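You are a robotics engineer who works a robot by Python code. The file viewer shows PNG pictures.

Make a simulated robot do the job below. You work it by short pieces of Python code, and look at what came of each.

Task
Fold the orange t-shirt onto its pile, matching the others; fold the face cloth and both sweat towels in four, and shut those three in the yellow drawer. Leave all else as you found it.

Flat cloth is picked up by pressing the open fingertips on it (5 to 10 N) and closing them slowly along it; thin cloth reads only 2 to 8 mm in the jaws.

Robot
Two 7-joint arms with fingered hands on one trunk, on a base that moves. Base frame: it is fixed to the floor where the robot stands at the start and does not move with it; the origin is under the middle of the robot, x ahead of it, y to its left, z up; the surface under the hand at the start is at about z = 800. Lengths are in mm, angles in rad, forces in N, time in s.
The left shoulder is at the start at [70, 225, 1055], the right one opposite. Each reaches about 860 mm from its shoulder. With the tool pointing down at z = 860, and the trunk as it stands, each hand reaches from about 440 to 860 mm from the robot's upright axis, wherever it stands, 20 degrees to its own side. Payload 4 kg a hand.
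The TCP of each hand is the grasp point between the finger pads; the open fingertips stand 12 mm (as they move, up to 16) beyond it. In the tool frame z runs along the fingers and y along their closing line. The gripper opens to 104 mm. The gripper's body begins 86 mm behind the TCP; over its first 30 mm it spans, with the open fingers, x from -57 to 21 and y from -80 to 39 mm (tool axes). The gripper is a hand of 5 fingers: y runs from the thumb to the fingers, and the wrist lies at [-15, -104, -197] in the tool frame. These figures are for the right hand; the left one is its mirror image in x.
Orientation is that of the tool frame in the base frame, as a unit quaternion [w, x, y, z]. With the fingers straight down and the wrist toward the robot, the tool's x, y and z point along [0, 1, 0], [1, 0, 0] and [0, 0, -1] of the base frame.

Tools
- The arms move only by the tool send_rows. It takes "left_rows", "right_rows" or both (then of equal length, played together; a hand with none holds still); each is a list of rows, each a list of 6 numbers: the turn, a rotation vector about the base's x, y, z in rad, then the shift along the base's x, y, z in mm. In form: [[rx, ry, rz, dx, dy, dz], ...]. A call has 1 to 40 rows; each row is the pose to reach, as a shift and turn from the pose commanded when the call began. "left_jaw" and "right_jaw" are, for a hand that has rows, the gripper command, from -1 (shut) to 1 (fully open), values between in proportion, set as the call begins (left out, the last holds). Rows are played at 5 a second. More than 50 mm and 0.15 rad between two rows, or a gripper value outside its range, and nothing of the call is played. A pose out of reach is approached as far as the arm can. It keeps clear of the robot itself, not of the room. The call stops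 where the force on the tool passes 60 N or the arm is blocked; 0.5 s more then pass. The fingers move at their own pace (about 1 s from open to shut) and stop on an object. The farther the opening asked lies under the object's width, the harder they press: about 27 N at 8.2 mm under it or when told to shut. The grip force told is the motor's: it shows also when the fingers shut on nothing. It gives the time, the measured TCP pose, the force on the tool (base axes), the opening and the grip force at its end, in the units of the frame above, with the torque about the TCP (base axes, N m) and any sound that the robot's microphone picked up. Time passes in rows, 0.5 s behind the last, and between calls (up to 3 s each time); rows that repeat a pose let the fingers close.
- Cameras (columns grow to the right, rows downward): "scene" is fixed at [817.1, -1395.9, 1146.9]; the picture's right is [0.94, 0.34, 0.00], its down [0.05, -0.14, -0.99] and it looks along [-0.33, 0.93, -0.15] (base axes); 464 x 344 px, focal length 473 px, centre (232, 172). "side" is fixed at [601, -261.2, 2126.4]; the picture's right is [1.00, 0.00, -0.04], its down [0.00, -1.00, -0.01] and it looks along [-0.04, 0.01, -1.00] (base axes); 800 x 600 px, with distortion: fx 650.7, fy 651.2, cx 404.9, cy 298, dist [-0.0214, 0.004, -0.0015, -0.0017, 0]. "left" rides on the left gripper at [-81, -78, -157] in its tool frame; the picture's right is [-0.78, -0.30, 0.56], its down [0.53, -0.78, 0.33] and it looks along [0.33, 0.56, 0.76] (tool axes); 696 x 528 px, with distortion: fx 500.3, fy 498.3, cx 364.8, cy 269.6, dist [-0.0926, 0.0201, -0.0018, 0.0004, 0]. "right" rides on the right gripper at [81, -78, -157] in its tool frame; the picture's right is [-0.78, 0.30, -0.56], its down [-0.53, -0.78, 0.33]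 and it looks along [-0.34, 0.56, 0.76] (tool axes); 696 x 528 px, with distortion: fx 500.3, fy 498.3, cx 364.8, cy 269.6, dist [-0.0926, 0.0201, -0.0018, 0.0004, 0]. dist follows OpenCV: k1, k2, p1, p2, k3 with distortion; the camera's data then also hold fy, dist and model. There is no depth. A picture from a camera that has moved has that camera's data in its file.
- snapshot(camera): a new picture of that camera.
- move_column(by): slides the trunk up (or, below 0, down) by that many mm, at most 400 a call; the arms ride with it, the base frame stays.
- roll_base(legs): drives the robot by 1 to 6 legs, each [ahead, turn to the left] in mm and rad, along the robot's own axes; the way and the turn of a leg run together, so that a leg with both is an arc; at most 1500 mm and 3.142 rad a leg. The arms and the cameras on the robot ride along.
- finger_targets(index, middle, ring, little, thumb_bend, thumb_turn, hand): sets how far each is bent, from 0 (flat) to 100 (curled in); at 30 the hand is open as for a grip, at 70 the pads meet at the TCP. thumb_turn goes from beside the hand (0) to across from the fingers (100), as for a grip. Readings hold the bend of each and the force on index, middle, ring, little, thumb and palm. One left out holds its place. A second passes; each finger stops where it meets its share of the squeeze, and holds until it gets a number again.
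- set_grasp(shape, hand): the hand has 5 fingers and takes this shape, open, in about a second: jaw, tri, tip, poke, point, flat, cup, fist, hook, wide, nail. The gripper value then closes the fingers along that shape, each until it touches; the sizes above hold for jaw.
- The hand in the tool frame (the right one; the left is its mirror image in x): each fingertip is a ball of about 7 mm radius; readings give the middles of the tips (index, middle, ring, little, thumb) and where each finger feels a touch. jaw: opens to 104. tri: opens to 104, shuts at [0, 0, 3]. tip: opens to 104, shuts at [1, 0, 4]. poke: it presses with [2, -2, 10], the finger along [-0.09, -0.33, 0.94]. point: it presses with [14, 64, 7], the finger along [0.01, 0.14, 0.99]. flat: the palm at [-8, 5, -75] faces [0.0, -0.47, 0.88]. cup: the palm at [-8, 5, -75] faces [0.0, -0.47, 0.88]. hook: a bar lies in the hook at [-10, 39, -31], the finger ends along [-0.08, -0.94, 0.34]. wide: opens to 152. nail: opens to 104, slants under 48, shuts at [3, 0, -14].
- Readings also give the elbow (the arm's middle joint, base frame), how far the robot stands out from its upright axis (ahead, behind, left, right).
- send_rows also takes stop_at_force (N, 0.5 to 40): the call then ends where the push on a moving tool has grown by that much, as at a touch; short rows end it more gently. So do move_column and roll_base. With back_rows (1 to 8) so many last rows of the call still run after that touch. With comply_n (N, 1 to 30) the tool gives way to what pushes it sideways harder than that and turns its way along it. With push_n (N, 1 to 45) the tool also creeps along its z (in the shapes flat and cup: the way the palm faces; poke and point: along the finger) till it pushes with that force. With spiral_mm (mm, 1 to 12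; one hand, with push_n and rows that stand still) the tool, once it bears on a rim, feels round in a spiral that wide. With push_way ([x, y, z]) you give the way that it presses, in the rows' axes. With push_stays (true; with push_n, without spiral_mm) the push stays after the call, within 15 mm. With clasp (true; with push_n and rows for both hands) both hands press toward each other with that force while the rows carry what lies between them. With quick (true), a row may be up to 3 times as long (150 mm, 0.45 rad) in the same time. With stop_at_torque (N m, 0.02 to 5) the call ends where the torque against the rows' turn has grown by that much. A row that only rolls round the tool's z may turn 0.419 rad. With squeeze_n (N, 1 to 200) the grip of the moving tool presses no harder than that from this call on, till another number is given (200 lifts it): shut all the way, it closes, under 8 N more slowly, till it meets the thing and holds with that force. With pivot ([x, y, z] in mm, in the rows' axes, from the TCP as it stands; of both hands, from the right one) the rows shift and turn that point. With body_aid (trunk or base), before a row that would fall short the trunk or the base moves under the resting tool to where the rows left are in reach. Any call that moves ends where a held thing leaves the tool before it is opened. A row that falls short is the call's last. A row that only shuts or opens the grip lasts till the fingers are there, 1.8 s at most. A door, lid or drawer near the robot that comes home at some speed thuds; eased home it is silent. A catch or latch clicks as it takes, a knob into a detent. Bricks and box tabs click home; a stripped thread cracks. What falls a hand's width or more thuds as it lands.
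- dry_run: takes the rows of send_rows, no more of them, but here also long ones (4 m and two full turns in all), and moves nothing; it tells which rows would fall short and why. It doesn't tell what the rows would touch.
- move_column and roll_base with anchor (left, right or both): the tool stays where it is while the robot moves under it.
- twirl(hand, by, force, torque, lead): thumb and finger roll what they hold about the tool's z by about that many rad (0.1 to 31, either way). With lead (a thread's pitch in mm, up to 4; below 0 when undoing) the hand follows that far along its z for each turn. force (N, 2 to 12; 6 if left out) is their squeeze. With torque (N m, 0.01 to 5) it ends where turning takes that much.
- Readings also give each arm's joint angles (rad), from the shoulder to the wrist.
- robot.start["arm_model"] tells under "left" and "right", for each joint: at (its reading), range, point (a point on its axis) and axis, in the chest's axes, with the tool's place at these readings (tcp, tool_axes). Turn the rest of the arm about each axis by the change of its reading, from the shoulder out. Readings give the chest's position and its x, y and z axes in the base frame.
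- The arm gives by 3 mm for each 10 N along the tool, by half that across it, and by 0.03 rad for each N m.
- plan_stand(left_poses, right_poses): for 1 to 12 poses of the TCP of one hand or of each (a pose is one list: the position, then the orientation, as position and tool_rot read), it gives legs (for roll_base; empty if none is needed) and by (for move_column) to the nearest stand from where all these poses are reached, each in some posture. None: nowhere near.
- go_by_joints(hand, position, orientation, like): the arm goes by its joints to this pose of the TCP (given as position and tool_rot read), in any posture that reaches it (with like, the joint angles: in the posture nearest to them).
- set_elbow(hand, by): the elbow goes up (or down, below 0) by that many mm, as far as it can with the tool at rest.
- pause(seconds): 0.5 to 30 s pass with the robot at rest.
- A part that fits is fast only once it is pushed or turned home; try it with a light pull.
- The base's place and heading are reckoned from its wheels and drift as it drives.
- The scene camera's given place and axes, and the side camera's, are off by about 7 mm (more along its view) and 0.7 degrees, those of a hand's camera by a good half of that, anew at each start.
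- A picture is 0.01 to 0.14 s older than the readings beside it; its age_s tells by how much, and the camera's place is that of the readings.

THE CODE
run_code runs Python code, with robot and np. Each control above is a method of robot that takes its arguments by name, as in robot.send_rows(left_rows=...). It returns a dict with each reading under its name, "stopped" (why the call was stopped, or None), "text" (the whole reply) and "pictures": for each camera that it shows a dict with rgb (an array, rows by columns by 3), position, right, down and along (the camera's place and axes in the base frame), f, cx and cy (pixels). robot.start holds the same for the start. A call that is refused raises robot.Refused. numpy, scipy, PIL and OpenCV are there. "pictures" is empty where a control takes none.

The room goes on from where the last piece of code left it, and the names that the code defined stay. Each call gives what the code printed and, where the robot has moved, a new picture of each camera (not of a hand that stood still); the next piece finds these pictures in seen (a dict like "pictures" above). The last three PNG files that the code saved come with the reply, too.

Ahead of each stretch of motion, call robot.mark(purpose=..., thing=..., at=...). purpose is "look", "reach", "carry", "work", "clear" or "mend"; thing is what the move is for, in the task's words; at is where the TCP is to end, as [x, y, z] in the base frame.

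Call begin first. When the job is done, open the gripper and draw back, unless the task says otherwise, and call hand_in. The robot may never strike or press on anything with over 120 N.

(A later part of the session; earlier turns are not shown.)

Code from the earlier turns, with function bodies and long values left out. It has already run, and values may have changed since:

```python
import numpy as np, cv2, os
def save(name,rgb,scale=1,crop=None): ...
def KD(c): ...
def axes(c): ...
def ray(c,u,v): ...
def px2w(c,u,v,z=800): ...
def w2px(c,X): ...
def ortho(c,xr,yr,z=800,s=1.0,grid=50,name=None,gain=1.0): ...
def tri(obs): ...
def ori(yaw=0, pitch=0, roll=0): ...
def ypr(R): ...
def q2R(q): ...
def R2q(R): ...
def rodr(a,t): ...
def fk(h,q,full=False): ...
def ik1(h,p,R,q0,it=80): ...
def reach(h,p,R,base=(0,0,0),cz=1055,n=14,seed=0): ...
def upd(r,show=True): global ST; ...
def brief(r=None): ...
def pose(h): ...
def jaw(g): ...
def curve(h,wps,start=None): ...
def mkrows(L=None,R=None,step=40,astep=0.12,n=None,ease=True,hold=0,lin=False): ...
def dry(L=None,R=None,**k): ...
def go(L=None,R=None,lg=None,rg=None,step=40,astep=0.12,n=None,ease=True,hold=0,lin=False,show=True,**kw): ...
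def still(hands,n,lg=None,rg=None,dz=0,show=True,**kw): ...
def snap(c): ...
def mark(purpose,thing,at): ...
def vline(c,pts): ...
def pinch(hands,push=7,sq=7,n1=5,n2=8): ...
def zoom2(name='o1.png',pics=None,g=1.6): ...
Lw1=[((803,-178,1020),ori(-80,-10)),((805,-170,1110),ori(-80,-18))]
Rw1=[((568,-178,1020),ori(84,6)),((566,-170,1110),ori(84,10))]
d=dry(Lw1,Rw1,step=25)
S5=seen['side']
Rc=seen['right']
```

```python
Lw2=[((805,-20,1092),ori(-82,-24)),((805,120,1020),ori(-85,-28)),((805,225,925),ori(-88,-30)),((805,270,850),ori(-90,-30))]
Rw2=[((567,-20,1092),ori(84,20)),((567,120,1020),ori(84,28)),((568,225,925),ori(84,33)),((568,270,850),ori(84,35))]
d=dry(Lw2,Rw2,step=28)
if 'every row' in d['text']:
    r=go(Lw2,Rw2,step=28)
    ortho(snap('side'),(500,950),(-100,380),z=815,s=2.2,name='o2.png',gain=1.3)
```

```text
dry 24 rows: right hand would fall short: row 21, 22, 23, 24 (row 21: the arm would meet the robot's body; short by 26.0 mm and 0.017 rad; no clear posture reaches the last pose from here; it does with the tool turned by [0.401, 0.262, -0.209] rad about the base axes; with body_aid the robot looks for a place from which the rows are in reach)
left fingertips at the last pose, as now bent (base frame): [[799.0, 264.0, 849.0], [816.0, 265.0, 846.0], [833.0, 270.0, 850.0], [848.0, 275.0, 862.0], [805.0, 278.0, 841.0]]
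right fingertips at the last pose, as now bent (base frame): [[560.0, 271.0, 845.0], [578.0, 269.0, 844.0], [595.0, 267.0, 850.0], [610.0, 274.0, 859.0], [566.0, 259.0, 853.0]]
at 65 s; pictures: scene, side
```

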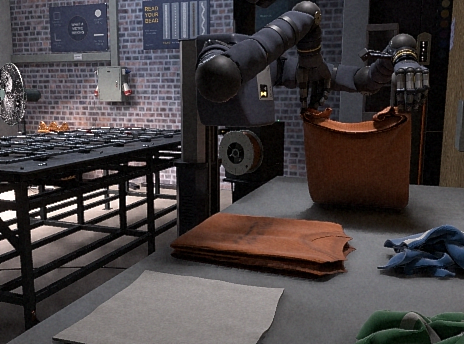

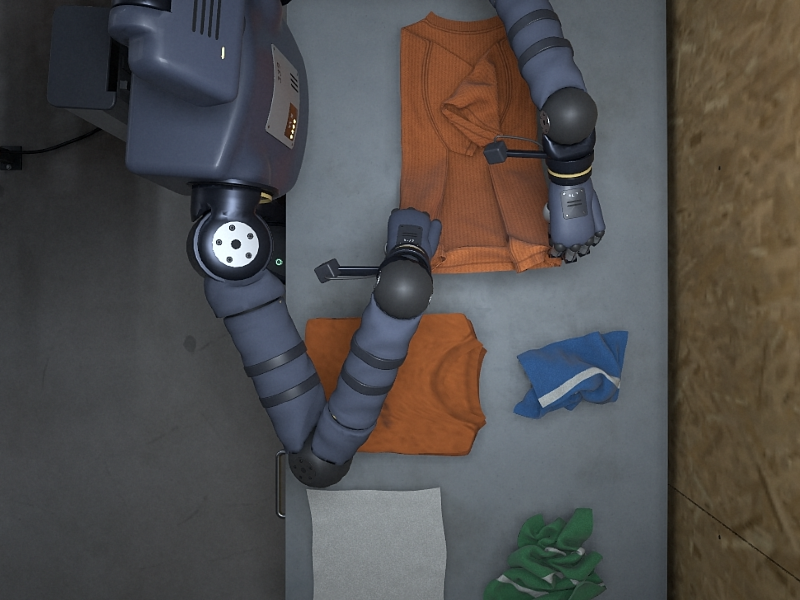

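```python
def shifted(w,dx,dy=0): return [((p[0]+dx,p[1]+dy,p[2]),R) for p,R in w]
for dx in (50,80):
    print(dx); dry(shifted(Lw2,dx,-0.07*dx),shifted(Rw2,dx,-0.07*dx),step=40)
Rw3=[((567,-20,1092),ori(84,15)),((567,120,1020),ori(84,15)),((568,225,925),ori(84,15)),((568,270,850),ori(84,15))]
dry(Lw2,Rw3,step=40)
```

```text
50
dry 17 rows: right hand would fall short: row 15, 16, 17 (row 15: the arm would meet the robot's body; short by 25.0 mm and 0.017 rad; no clear posture reaches the last pose from here; it does with the tool turned by [0.262, -0.035, 0.0] rad about the base axes; with body_aid the robot looks for a place from which the rows are in reach)
left fingertips at the last pose, as now bent (base frame): [[849.0, 261.0, 849.0], [866.0, 261.0, 846.0], [883.0, 267.0, 850.0], [898.0, 271.0, 862.0], [855.0, 274.0, 841.0]]
right fingertips at the last pose, as now bent (base frame): [[610.0, 267.0, 845.0], [628.0, 265.0, 844.0], [645.0, 264.0, 850.0], [660.0, 271.0, 859.0], [616.0, 255.0, 853.0]]
80
dry 17 rows: right hand would fall short: row 15, 16, 17 (row 15: the arm would meet the robot's body; short by 23.0 mm and 0.017 rad; no clear posture reaches the last pose from here; it does with the tool turned by [0.262, -0.035, 0.0] rad about the base axes; with body_aid the robot looks for a place from which the rows are in reach)
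left fingertips at the last pose, as now bent (base frame): [[879.0, 258.0, 849.0], [896.0, 259.0, 846.0], [913.0, 265.0, 850.0], [928.0, 269.0, 862.0], [885.0, 272.0, 841.0]]
right fingertips at the last pose, as now bent (base frame): [[640.0, 265.0, 845.0], [658.0, 263.0, 844.0], [675.0, 262.0, 850.0], [690.0, 269.0, 859.0], [646.0, 253.0, 853.0]]
dry 17 rows: every row is in reach
left fingertips at the last pose, as now bent (base frame): [[799.0, 264.0, 849.0], [816.0, 265.0, 846.0], [833.0, 270.0, 850.0], [848.0, 275.0, 862.0], [805.0, 278.0, 841.0]]
right fingertips at the last pose, as now bent (base frame): [[561.0, 273.0, 846.0], [578.0, 271.0, 845.0], [595.0, 267.0, 850.0], [610.0, 271.0, 861.0], [566.0, 258.0, 849.0]]
at 65 s; pictures: scene, side
```

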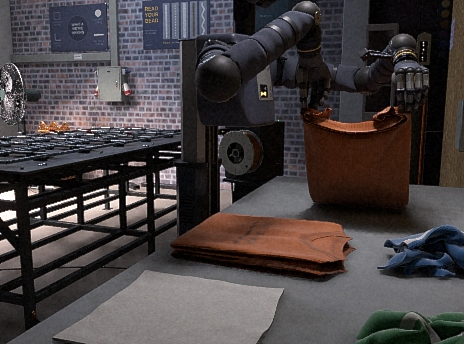

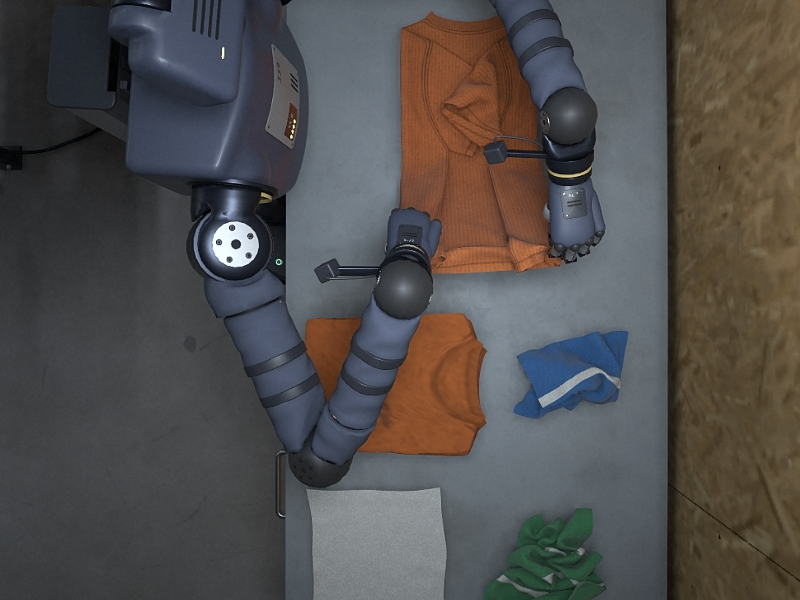

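```python
r=go(Lw2,Rw3,step=28)
ortho(snap('side'),(500,950),(-100,380),z=815,s=2.2,name='o2.png',gain=1.3)
save('o1.png',np.clip(snap('scene')['rgb']*1.8,0,255),6,(270,100,450,240))
```

```text
t 70.7 stopped: None base [270.3, 54.5, -0.069] chest z 1225.4
  L [805.1 270.4 849.8] ypr [-90.5 -30.    0.4] F [ 0.1 -1.7  0.5] gap 0.0 grip 6.9 ff [0.0, 0.0, 0.0, 0.0, 0.0, 0.0] elb [523.0, 497.0, 1051.0]
  R [567.  270.5 850. ] ypr [84.2 14.7 -0.1] F [-0.1 -1.8  3.6] gap 0.0 grip 6.8 ff [0.1, 0.0, 0.0, 0.0, 0.1, 0.1] elb [599.0, -92.0, 1060.0]
  >> left joints allow a turn about the tool's z of: [1.571, -1.047] | right joints allow a turn about the tool's z of: [0.349, -0.524]
at 71 s; pictures: scene, right, left, side, o2.png, o1.png
```

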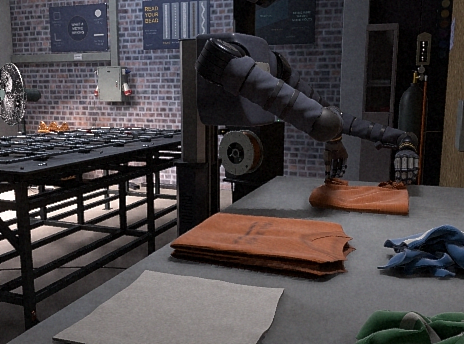

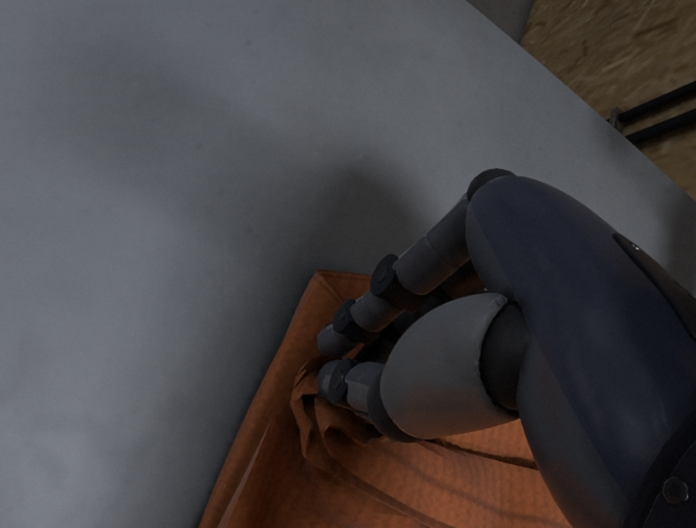

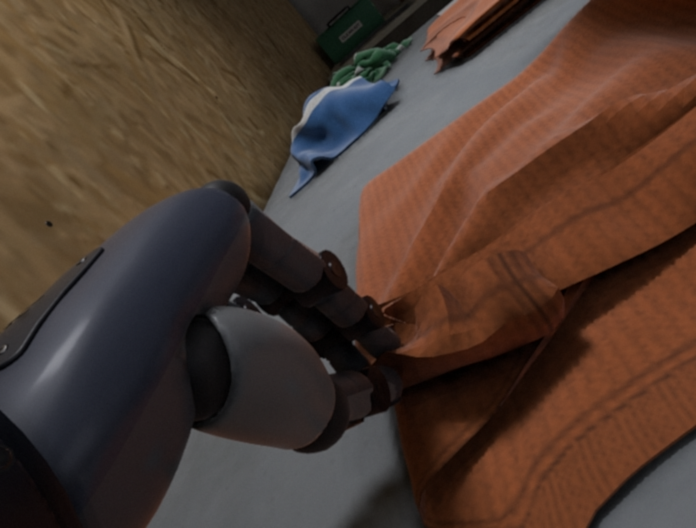

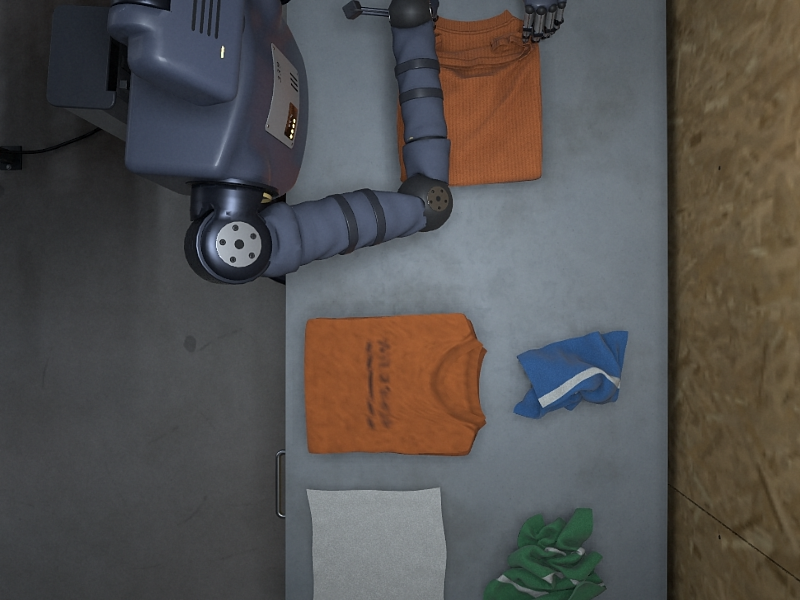

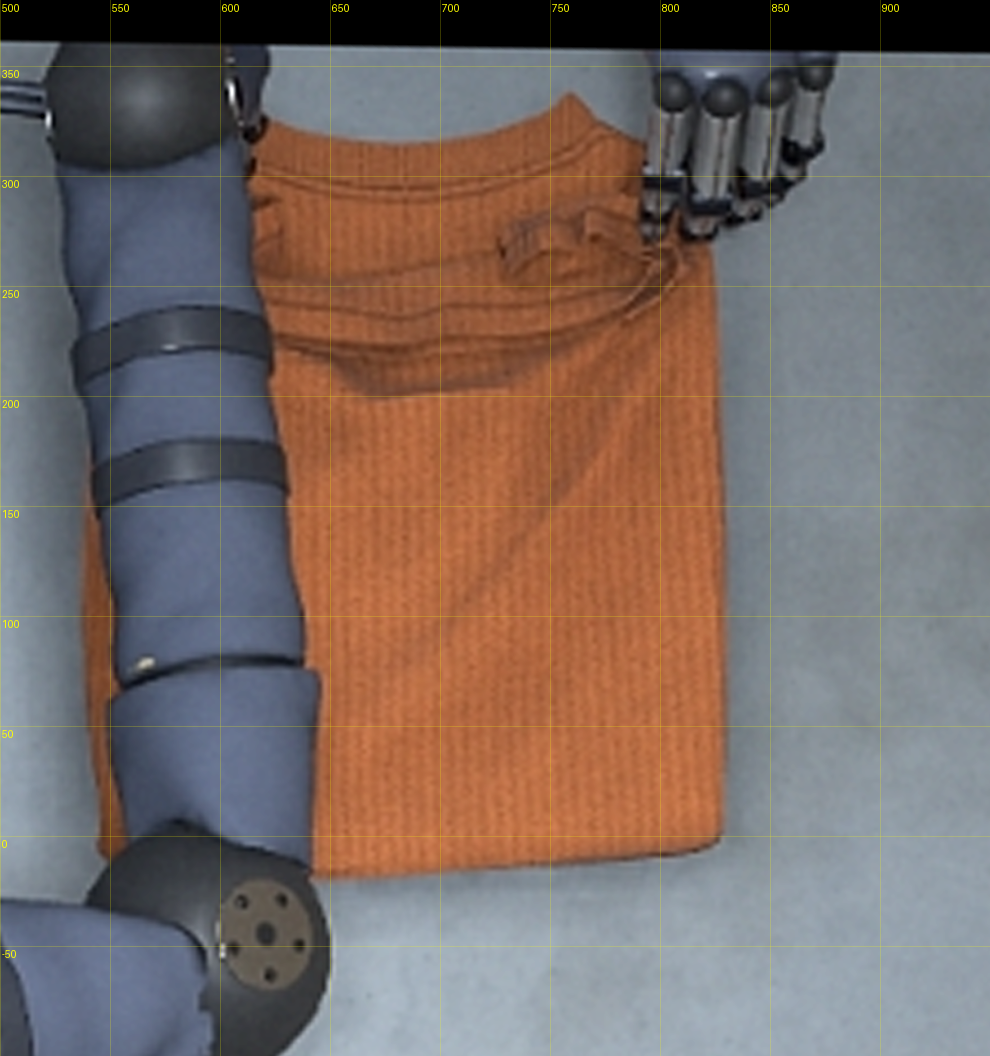

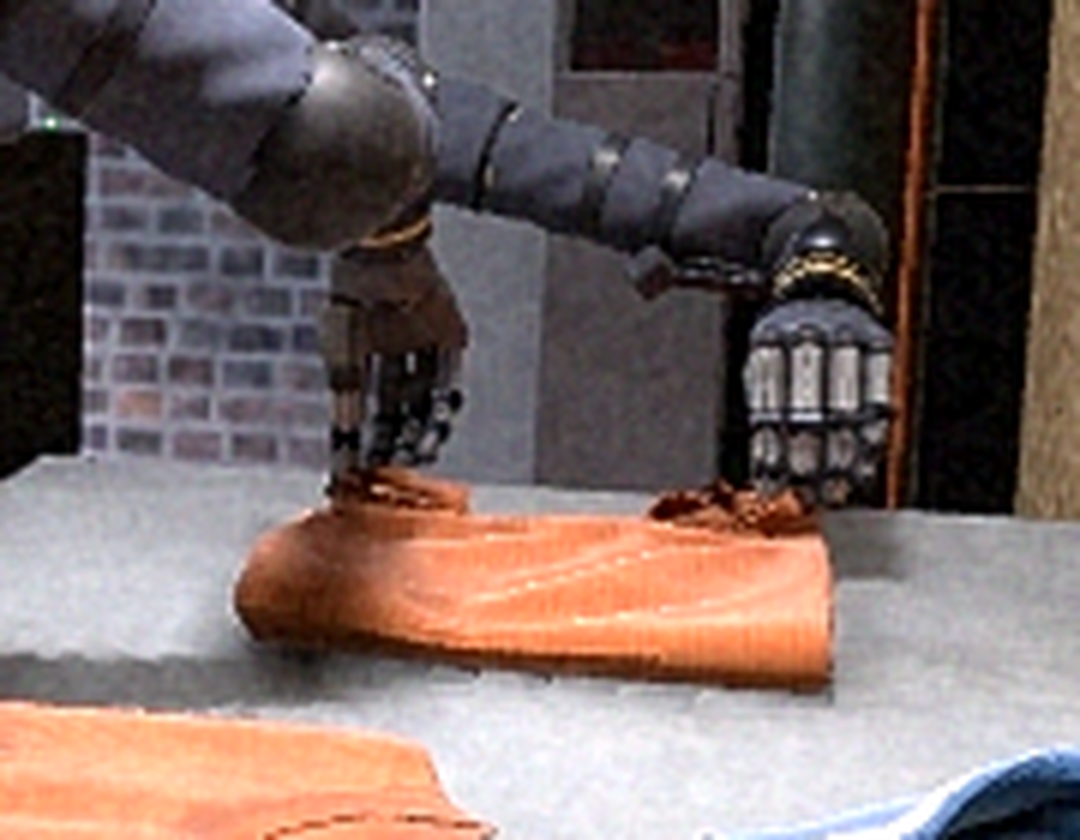

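```python
La=[((806,268,838),ori(-90,-28))]
Ra=[((570,283,838),ori(84,6))]
Lb=[((806,274,840),ori(-90,-20)),((803,325,836),ori(-90,-5)),((803,335,880),ori(-90,0))]
Rb=[((571,289,837),ori(84,0)),((574,335,836),ori(84,-12)),((576,335,880),ori(84,-12))]
d=dry(La+Lb,Ra+Rb,step=14)
if 'every row' in d['text']:
    go(La,Ra,n=3,show=False)
    mark('clear','orange t-shirt',(803,335,880))
    r=go(Lb,Rb,lg=44,rg=44,step=12)
    ortho(snap('side'),(500,950),(-100,380),z=815,s=2.2,name='o2.png',gain=1.3)
```

```text
dry 12 rows: every row is in reach
left fingertips at the last pose, as now bent (base frame): [[797.0, 330.0, 876.0], [814.0, 332.0, 874.0], [831.0, 335.0, 880.0], [846.0, 333.0, 892.0], [803.0, 346.0, 876.0]]
right fingertips at the last pose, as now bent (base frame): [[570.0, 339.0, 877.0], [588.0, 337.0, 876.0], [604.0, 332.0, 880.0], [618.0, 330.0, 892.0], [575.0, 325.0, 874.0]]
t 74.7 stopped: None base [270.3, 54.5, -0.069] chest z 1225.1
  L [802.3 334.8 879.7] ypr [-89.8  -0.3  -0.2] F [-1.4 -2.5  1.2] gap 43.2 grip 0.0 ff [0.0, 0.0, 0.0, 0.1, 0.0, 0.0] elb [523.0, 534.0, 1112.0]
  R [575.3 335.7 880.1] ypr [ 84.  -12.   -0.4] F [-1.2  0.6  1.2] gap 43.5 grip 0.0 ff [0.0, 0.0, 0.0, 0.0, 0.1, 0.0] elb [582.0, -118.0, 1024.0]
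  >> left joints allow a turn about the tool's z of: [2.094, -3.665] | right joints allow a turn about the tool's z of: [0.349, -0.873]
at 75 s; pictures: scene, right, left, side, o2.png
```

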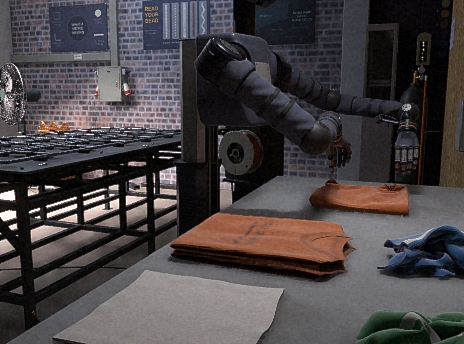

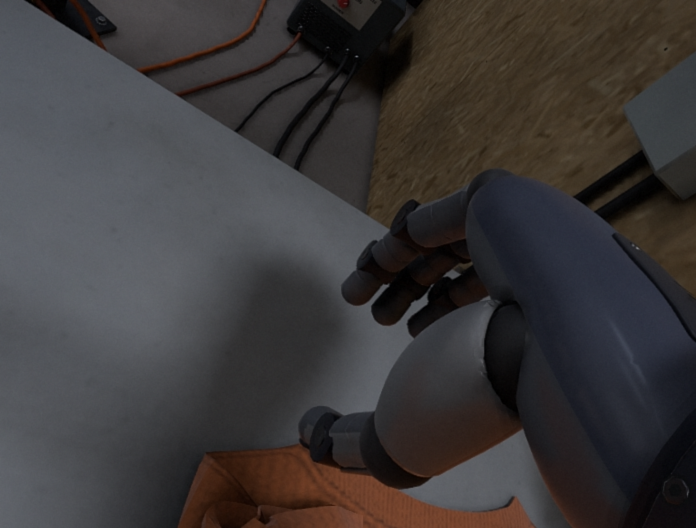

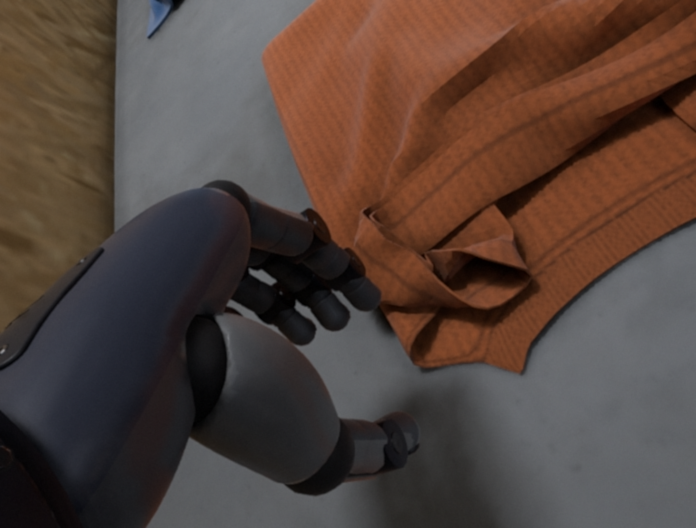

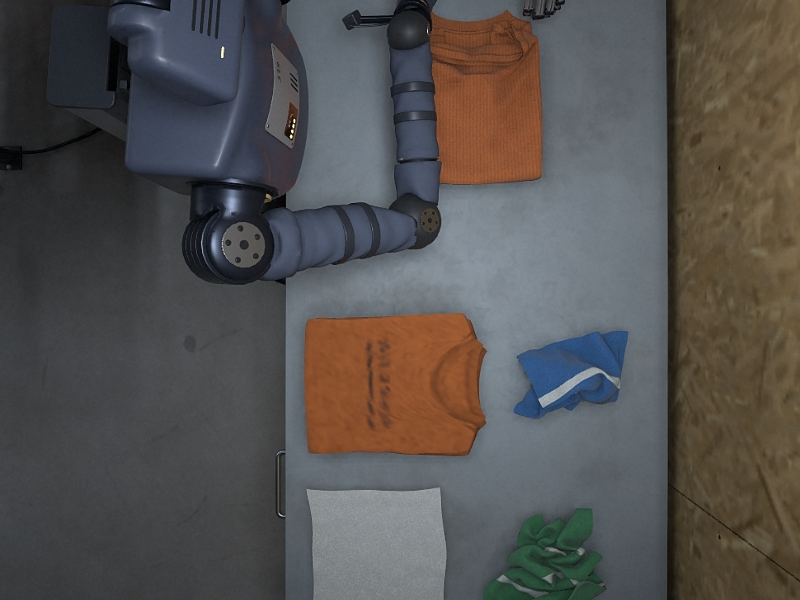

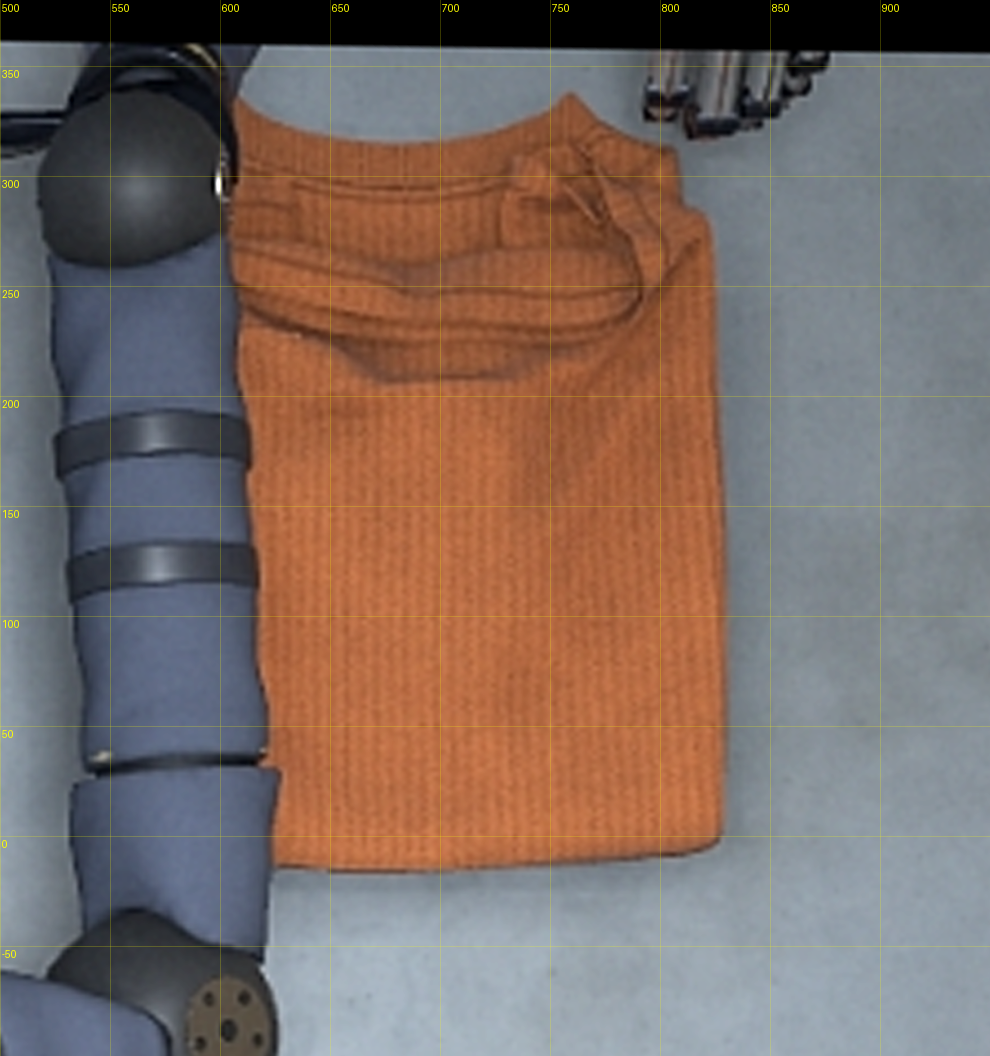

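```python
Lc=seen['left'];S6=seen['side']
save('o1.png',np.clip(Lc['rgb'][0:400,250:696]*1.5,0,255),2.6)
save('o2.png',np.clip(S6['rgb'][0:110,420:560]*1.5,0,255),8)
ortho(Lc,(560,860),(100,360),z=825,s=4,name='o3.png',gain=1.5)
print(tri([(Lc,262,57),(S6,541,179)]))
print(tri([(Lc,522,373),(S6,507.5,10.5)]))
```

```text
(array([833.3,  -5.9, 818.1]), [array([ 5.2, -3.9]), array([ 2.9, -0.6])])
(array([766.3, 343.2, 799.1]), [array([ 4.2, -2.5]), array([ 1.1, -0.2])])
at 75 s; pictures: o1.png, o2.png, o3.png
```

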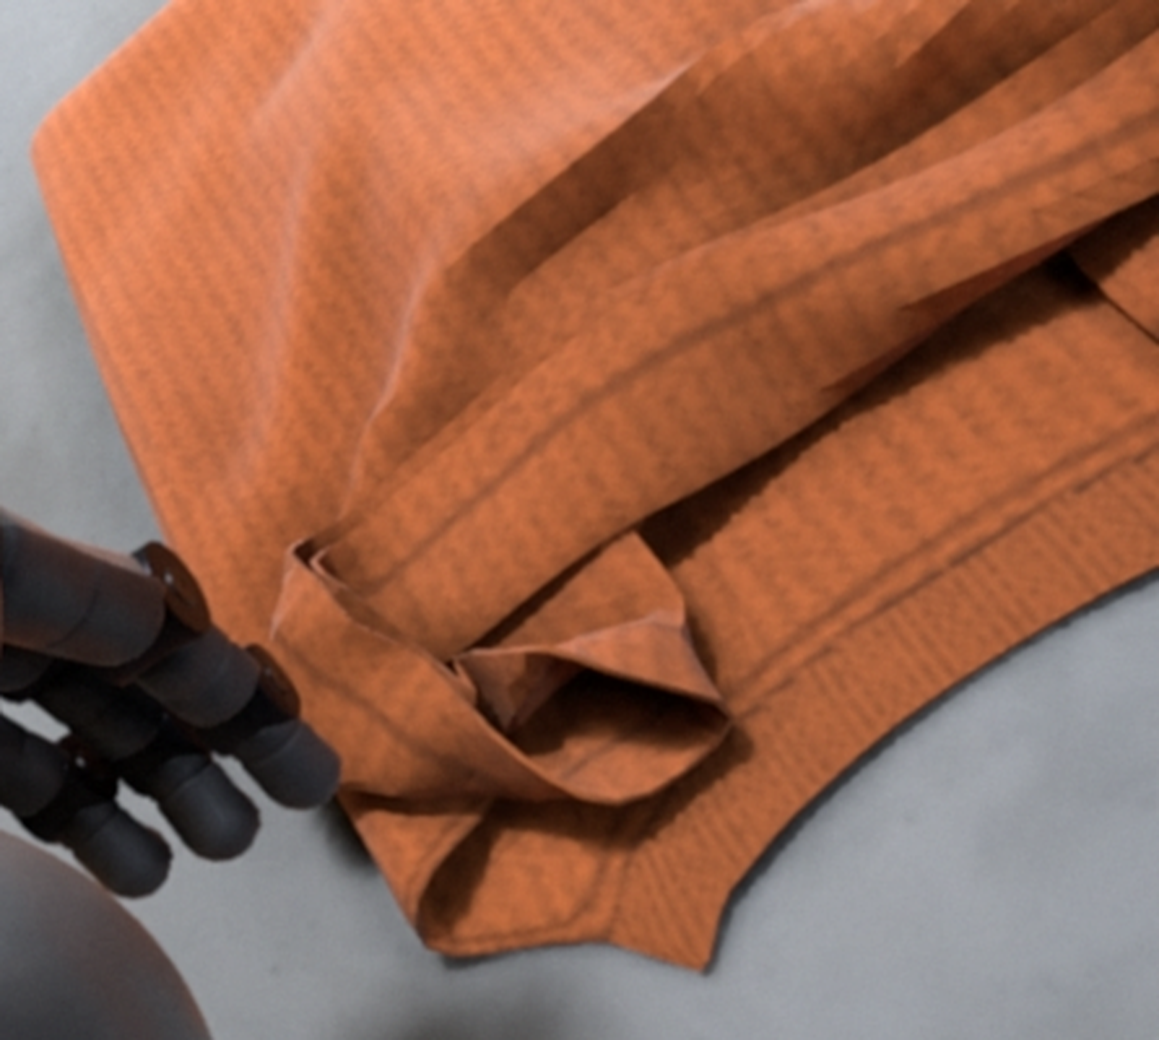

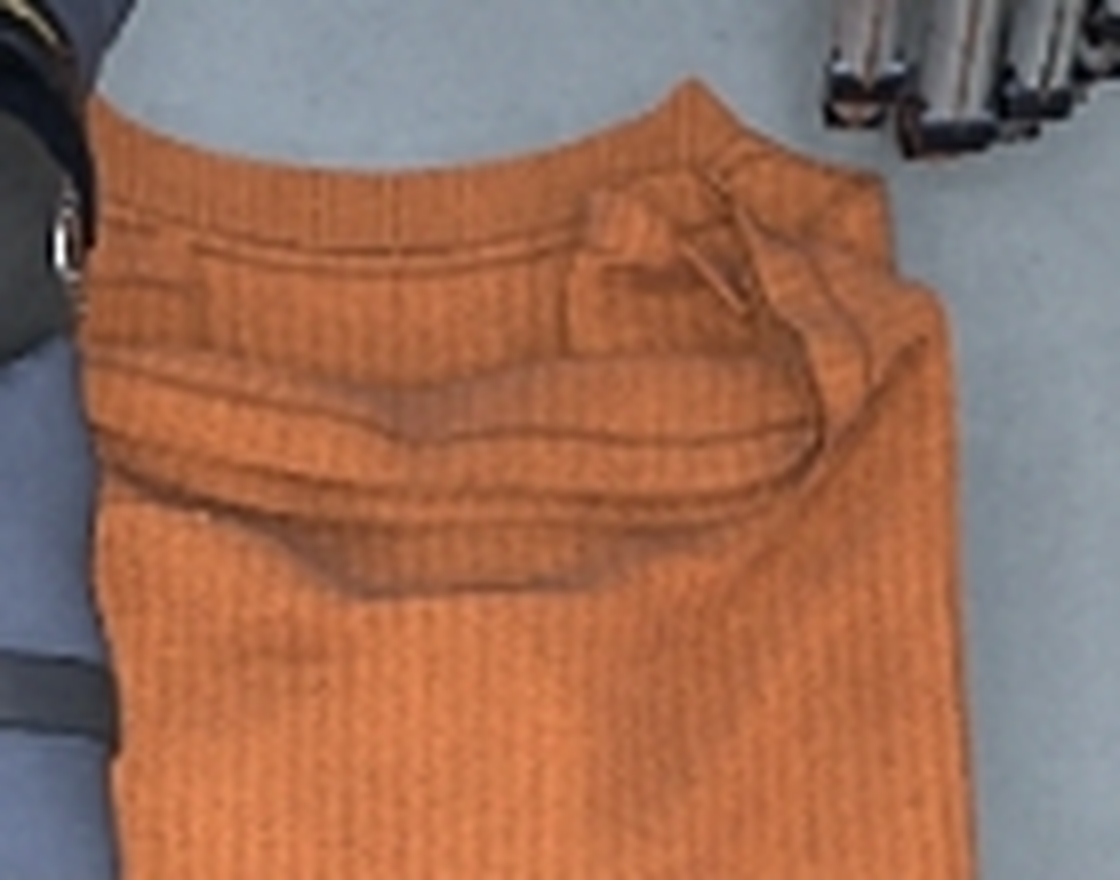

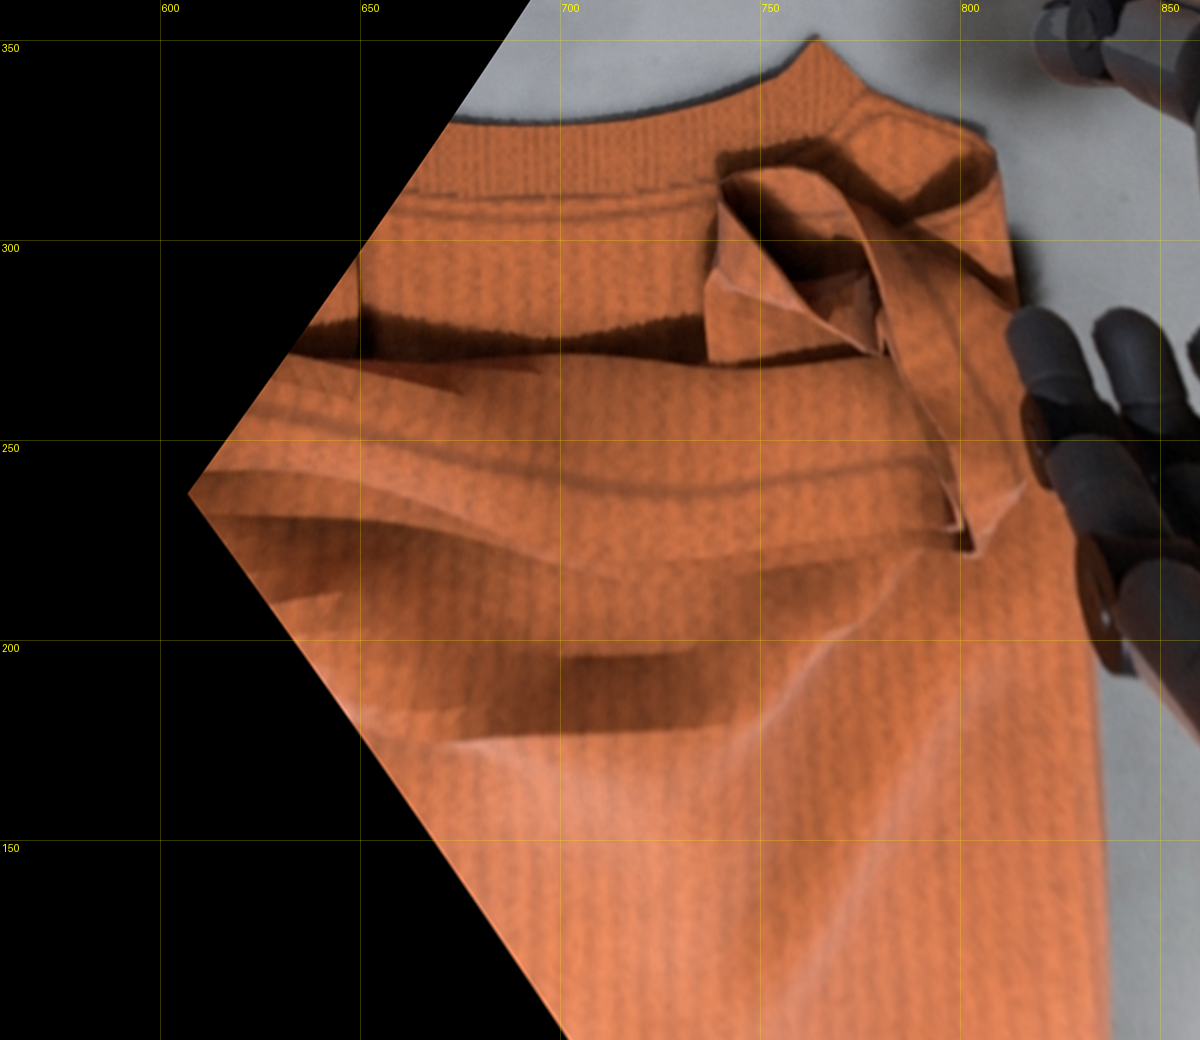

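```python
La=[((752,255,878),ori(-90,0)),((738,242,838),ori(-90,0))]
Ra=[((615,262,878),ori(84,-2)),((622,252,836),ori(84,0))]
Lb=[((738,290,832),ori(-90,0)),((738,345,830),ori(-90,0)),((742,352,875),ori(-90,0))]
Rb=[((620,298,833),ori(84,-6)),((616,348,832),ori(84,-14)),((612,348,875),ori(84,-14))]
d=dry(La+Lb,Ra+Rb,step=18)
if 'every row' in d['text']:
    mark('mend','orange t-shirt',(738,345,830))
    r=go(La+Lb,Ra+Rb,step=18)
    ortho(snap('side'),(500,950),(-100,380),z=815,s=2.2,name='o2.png',gain=1.3)
```

```text
dry 20 rows: every row is in reach
left fingertips at the last pose, as now bent (base frame): [[736.0, 323.0, 871.0], [753.0, 323.0, 871.0], [769.0, 322.0, 875.0], [785.0, 321.0, 887.0], [742.0, 382.0, 872.0]]
right fingertips at the last pose, as now bent (base frame): [[610.0, 377.0, 878.0], [627.0, 375.0, 878.0], [644.0, 374.0, 882.0], [658.0, 370.0, 894.0], [610.0, 319.0, 865.0]]
t 79.3 stopped: None base [270.3, 54.5, -0.069] chest z 1225.3
  L [742.3 352.2 874.8] ypr [-90.2   0.3   0.1] F [-0.8 -1.5  1.2] gap 43.2 grip 0.1 ff [0.0, 0.0, 0.0, 0.0, 0.0, 0.0] elb [474.0, 567.0, 1136.0]
  R [612.4 347.5 874.5] ypr [ 84.1 -13.6   0.2] F [-0.5  0.5  2.3] gap 43.5 grip 0.0 ff [0.0, 0.0, 0.0, 0.0, 0.0, 0.0] elb [585.0, -111.0, 1031.0]
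  >> left joints allow a turn about the tool's z of: [2.269, -3.491] | right joints allow a turn about the tool's z of: [0.349, -0.698]
at 79 s; pictures: scene, right, left, side, o2.png
```

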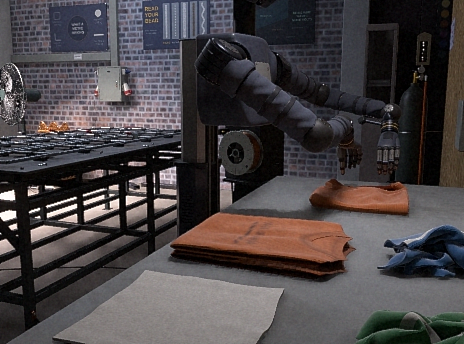

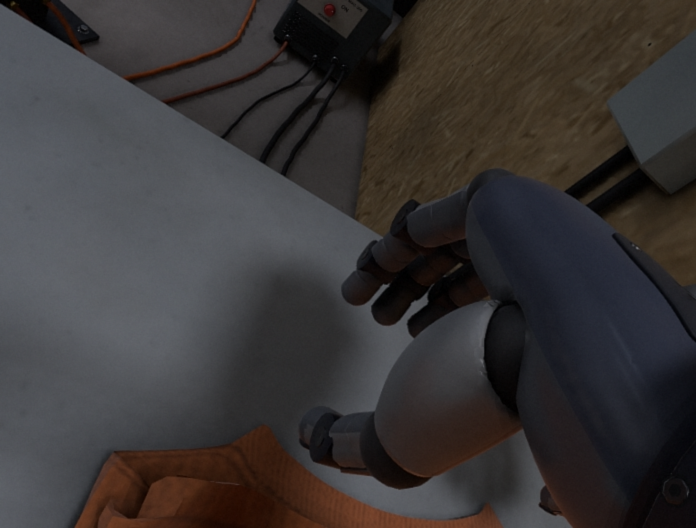

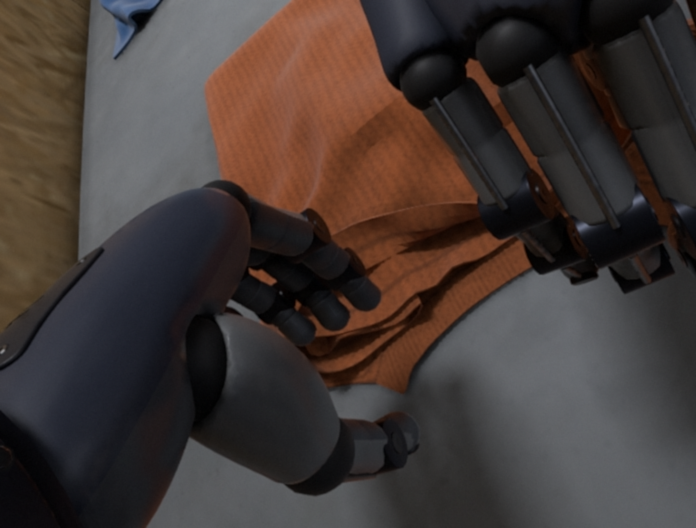

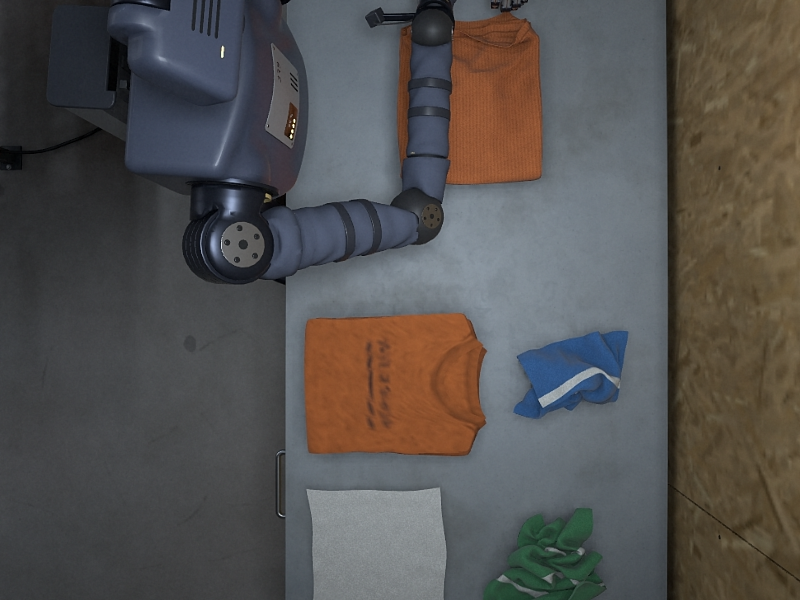

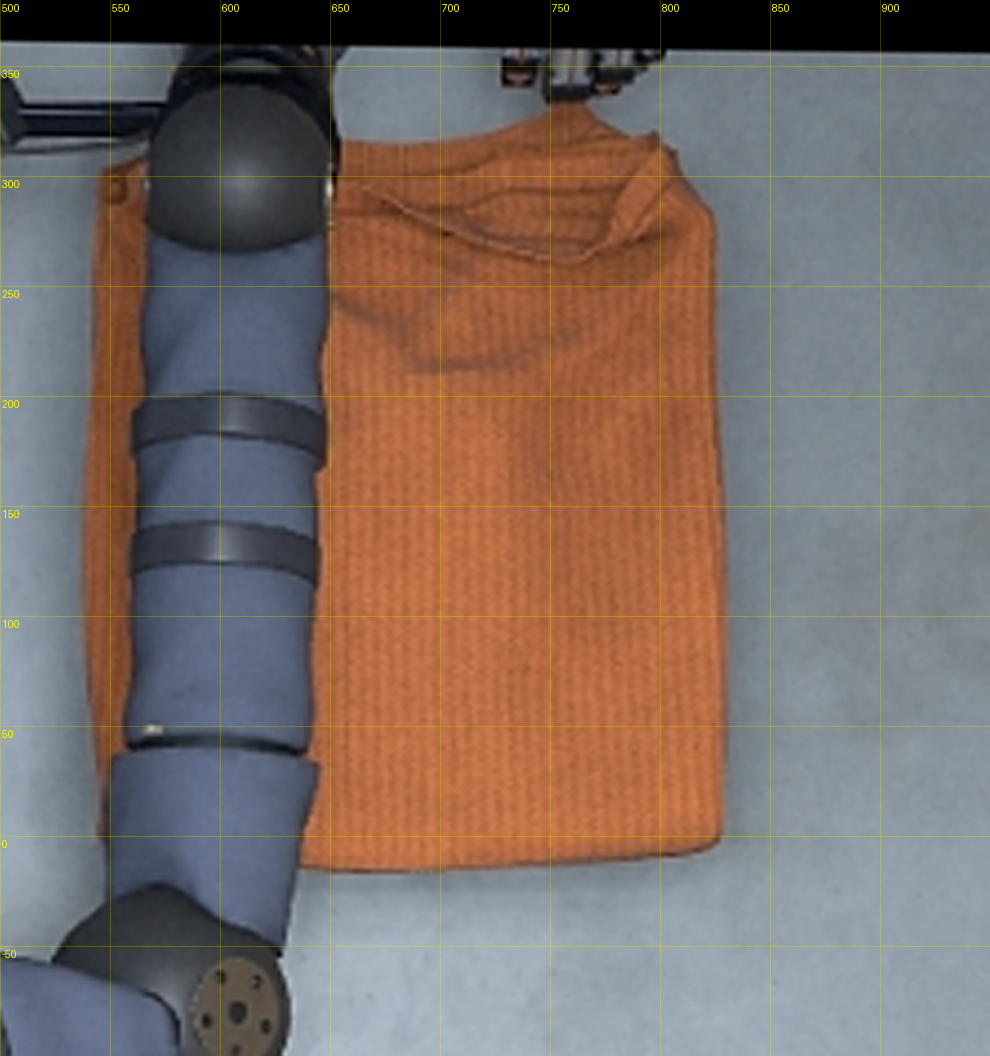

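```python
for ry in (-75,-55):
    Lw=[((800,200,905),ori(-90)),((808,30,880),ori(-92)),((808,12,838),ori(-92))]
    Rw=[((595,150,910),ori(20)),((580,25,885),ori(ry+10)),((580,10,838),ori(ry))]
    print(ry); d=dry(Lw,Rw,astep=0.14)
    print(reach('right',(580,10,820),ori(ry),(270,54,-4),1225), reach('right',(580,10,820),ori(ry),(270,54,-25),1225), reach('right',(580,10,820),ori(ry),(190,60,-15),1225),reach('left',(808,12,820),ori(-92),(190,60,-15),1225))
```

```text
-75
dry 24 rows: right hand would fall short: row 21, 22, 23, 24 (row 21: joint 6, 7 at its end (1 is at the shoulder); short by 11.0 mm and 0.122 rad; the last pose is in reach with the trunk moved by -50.0 mm; with body_aid the robot looks for a place from which the rows are in reach)
left fingertips at the last pose, as now bent (base frame): [[801.0, -17.0, 834.0], [818.0, -18.0, 834.0], [834.0, -19.0, 838.0], [850.0, -21.0, 850.0], [809.0, 42.0, 835.0]]
right fingertips at the last pose, as now bent (base frame): [[593.0, -16.0, 835.0], [577.0, -21.0, 835.0], [561.0, -26.0, 839.0], [547.0, -31.0, 851.0], [572.0, 39.0, 835.0]]
(0.03, [-0.23, -0.38, -0.74, 1.88, -1.16, -1.98, 1.52], [279.0, -38.0, 928.0]) (0.04, [1.18, -0.31, -1.99, 1.65, 1.04, -1.96, 2.95], [544.0, -193.0, 1099.0]) (0.14, [1.27, -0.16, -1.95, 1.54, 1.09, -1.87, 2.86], [513.0, -185.0, 1122.0]) (0.91, [1.16, 0.51, -1.51, 1.08, 1.88, -0.87, -1.03], [618.0, 327.0, 1109.0])
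-55
dry 22 rows: every row is in reach
left fingertips at the last pose, as now bent (base frame): [[801.0, -17.0, 834.0], [818.0, -18.0, 834.0], [834.0, -19.0, 838.0], [850.0, -21.0, 850.0], [809.0, 42.0, 835.0]]
right fingertips at the last pose, as now bent (base frame): [[602.0, -10.0, 835.0], [588.0, -20.0, 835.0], [574.0, -31.0, 839.0], [563.0, -40.0, 851.0], [563.0, 35.0, 835.0]]
(0.12, [-0.23, -0.22, -0.84, 1.99, -1.03, -1.89, 1.31], [271.0, -84.0, 912.0]) (0.12, [1.22, -0.27, -2.05, 1.79, 0.89, -1.89, 2.72], [547.0, -207.0, 1110.0]) (0.25, [1.37, -0.15, -2.07, 1.69, 1.01, -1.72, 2.69], [521.0, -193.0, 1152.0]) (0.91, [1.16, 0.51, -1.51, 1.08, 1.88, -0.87, -1.03], [618.0, 327.0, 1109.0])
at 79 s; pictures: scene, side
```

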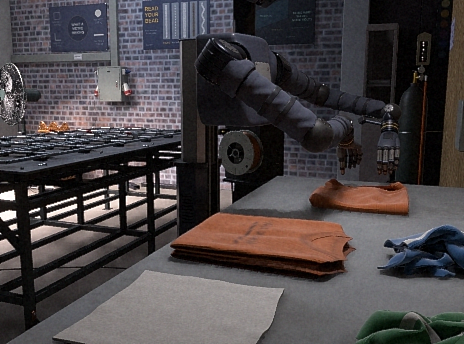

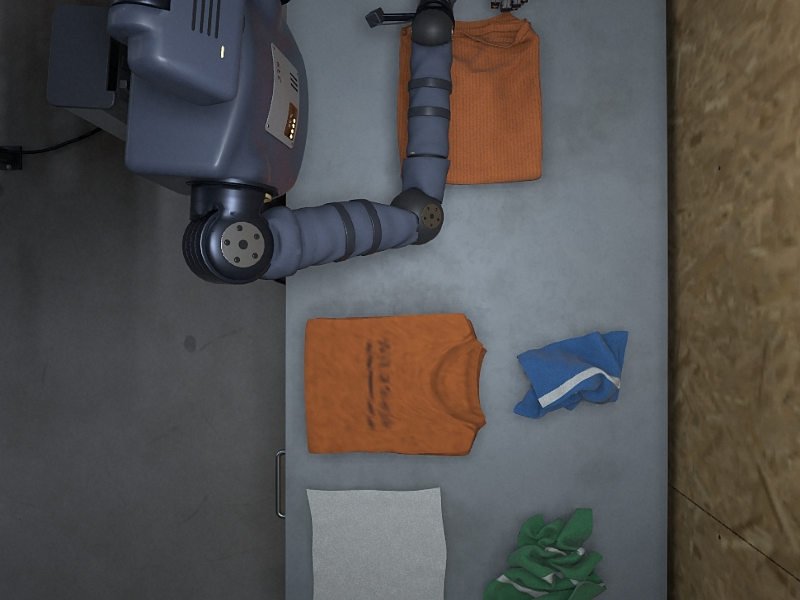

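```python
for base in ((190,60,-15),(160,66,-20)):
  for cz in (1225,1285):
    print(base,cz,reach('right',(580,10,820),ori(-62),base,cz,n=20),reach('left',(808,12,820),ori(-92),base,cz,n=8))
    print('    lift',reach('right',(580,40,1150),ori(-55,-25),base,cz,n=20),reach('left',(808,42,1150),ori(-85,-25),base,cz,n=8))
for cz in (1285,1345):
    b=(20,-416,0)
    print(cz,reach('right',(750,-532,1220),ori(0,-35),b,cz),reach('right',(375,-532,865),ori(-25,-30),b,cz),reach('right',(320,-532,865),ori(-25,-15),b,cz),reach('left',(375,-300,865),ori(0,-30),b,cz),reach('left',(320,-300,865),ori(0,-15),b,cz))
```

```text
(190, 60, -15) 1225 (0.21, [1.4, -0.19, -2.09, 1.64, 1.11, -1.71, 2.78], [523.0, -181.0, 1160.0]) (0.91, [1.16, 0.51, -1.51, 1.08, 1.88, -0.87, -1.03], [618.0, 327.0, 1109.0])
    lift (0.03, [2.32, -0.37, -1.78, 1.73, 1.69, -1.98, 2.57], [450.0, -99.0, 1427.0]) (0.84, [1.32, 0.83, -1.0, 1.49, 2.02, -1.06, -0.7], [598.0, 424.0, 1178.0])
(190, 60, -15) 1285 (0.22, [1.11, -0.13, -2.0, 1.5, 0.81, -1.78, 2.65], [493.0, -192.0, 1134.0]) (0.82, [1.11, 0.42, -1.59, 0.89, 2.03, -0.79, -1.21], [614.0, 301.0, 1148.0])
    lift None (0.76, [1.29, 0.87, -1.15, 1.51, 2.1, -0.92, -0.83], [590.0, 436.0, 1230.0])
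(160, 66, -20) 1225 (0.19, [1.27, -0.21, -1.95, 1.48, 0.92, -1.78, 2.55], [462.0, -192.0, 1123.0]) (0.92, [1.16, 0.57, -1.49, 1.0, 1.94, -0.88, -1.1], [607.0, 314.0, 1112.0])
    lift None (0.8, [1.33, 0.91, -1.01, 1.43, 2.06, -1.07, -0.75], [588.0, 416.0, 1184.0])
(160, 66, -20) 1285 (0.21, [1.04, -0.19, -1.9, 1.34, 0.68, -1.77, 2.44], [433.0, -186.0, 1118.0]) (0.77, [1.09, 0.47, -1.53, 0.81, 2.06, -0.83, -1.28], [601.0, 286.0, 1147.0])
    lift None (0.71, [0.91, 0.69, -0.43, 1.45, 1.67, -1.3, -0.74], [576.0, 370.0, 1141.0])
1285 (0.82, [1.35, 0.52, -1.14, 1.61, 0.32, -1.19, 1.06], [380.0, -789.0, 1229.0]) (0.46, [-0.32, 0.25, -0.87, 2.06, -1.23, -1.38, 1.38], [2.0, -707.0, 973.0]) (0.27, [-0.22, 0.4, -1.04, 2.24, -0.91, -1.67, 1.36], [33.0, -753.0, 979.0]) (0.33, [-0.7, 0.0, -0.34, 2.19, -0.85, -0.43, 0.7], [-110.0, -197.0, 1021.0]) (0.16, [-0.79, -0.02, -0.37, 2.35, -0.56, -0.72, 0.37], [-132.0, -205.0, 1040.0])
1345 (0.89, [1.26, 0.53, -1.2, 1.62, 0.21, -1.12, 1.16], [371.0, -793.0, 1262.0]) (0.58, [-0.37, 0.18, -0.77, 1.86, -1.31, -1.22, 1.53], [-15.0, -686.0, 1035.0]) (0.46, [-0.37, 0.31, -0.88, 2.06, -0.99, -1.41, 1.42], [-13.0, -728.0, 1043.0]) (0.54, [0.16, 0.69, -1.46, 1.98, -0.97, -1.33, 1.76], [136.0, 5.0, 1083.0]) (0.36, [-0.66, 0.22, -0.49, 2.15, -0.76, -0.74, 0.84], [-96.0, -128.0, 1079.0])
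at 79 s; pictures: none, as the robot has not moved
```

```python
b=(270,54,-4)
for cz in (1225,1320):
    print(cz,'grasp',reach('right',(575,10,820),ori(88),b,cz),reach('left',(808,12,820),ori(-92),b,cz,n=8))
    print('  lift',reach('right',(575,40,1200),ori(88,10),b,cz,n=20),reach('left',(808,42,1200),ori(-88,-20),b,cz,n=8))
    print('  turned',reach('right',(720,-80,1240),ori(170,10),b,cz,n=30),reach('left',(720,152,1240),ori(0,-25),b,cz,n=8))
b=(20,-416,0)
for cz in (1285,1345,1400):
    print(cz,reach('right',(750,-532,1220),ori(180,20),b,cz,n=30),reach('right',(750,-532,1220),ori(150,10),b,cz,n=30),reach('right',(375,-532,865),ori(180,25),b,cz,n=30),reach('right',(375,-532,865),ori(150,15),b,cz,n=30))
```

```text
1225 grasp (0.38, [0.01, 0.23, -0.51, 2.13, 0.75, -1.61, -0.85], [339.0, -242.0, 902.0]) (0.78, [1.18, 0.38, -1.59, 1.27, 1.75, -0.81, -0.85], [651.0, 358.0, 1104.0])
  lift (0.42, [1.66, 0.37, -0.99, 2.1, 1.87, -1.58, 0.22], [628.0, -299.0, 1264.0]) (0.85, [1.5, 0.62, -1.08, 1.56, 2.0, -1.15, -0.54], [647.0, 430.0, 1215.0])
  turned (0.07, [2.16, 0.38, -1.78, 1.33, 2.53, -1.94, -1.99], [579.0, -298.0, 1396.0]) (0.09, [2.26, 0.78, -1.6, 2.43, 1.16, -1.64, 1.69], [563.0, 477.0, 1383.0])
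1320 grasp (0.63, [0.2, 0.52, -0.93, 1.89, 0.89, -1.08, -0.76], [383.0, -329.0, 1034.0]) (0.66, [1.05, 0.26, -1.65, 0.99, 1.88, -0.71, -1.11], [639.0, 321.0, 1157.0])
  lift (0.27, [1.39, 0.39, -1.05, 2.24, 1.61, -1.57, 0.22], [625.0, -305.0, 1273.0]) (0.88, [1.37, 0.68, -1.19, 1.63, 1.98, -0.99, -0.66], [633.0, 447.0, 1273.0])
  turned (0.09, [1.8, 0.46, -1.49, 1.51, 2.23, -1.92, -1.84], [611.0, -323.0, 1390.0]) None
1285 None None (0.5, [1.33, 0.57, -1.98, 2.01, 1.36, -1.2, -1.65], [368.0, -802.0, 1210.0]) (0.61, [1.24, 0.65, -1.84, 1.91, 1.55, -1.14, -1.4], [349.0, -824.0, 1192.0])
1345 None None (0.61, [0.9, 0.59, -1.63, 1.87, 1.11, -1.4, -1.81], [313.0, -808.0, 1168.0]) (0.69, [0.84, 0.62, -1.49, 1.77, 1.31, -1.32, -1.52], [300.0, -817.0, 1160.0])
1400 None None (0.72, [0.84, 0.54, -1.68, 1.72, 1.06, -1.29, -1.86], [307.0, -794.0, 1204.0]) (0.79, [0.79, 0.57, -1.53, 1.61, 1.28, -1.22, -1.6], [295.0, -802.0, 1196.0])
at 79 s; pictures: none, as the robot has not moved
```

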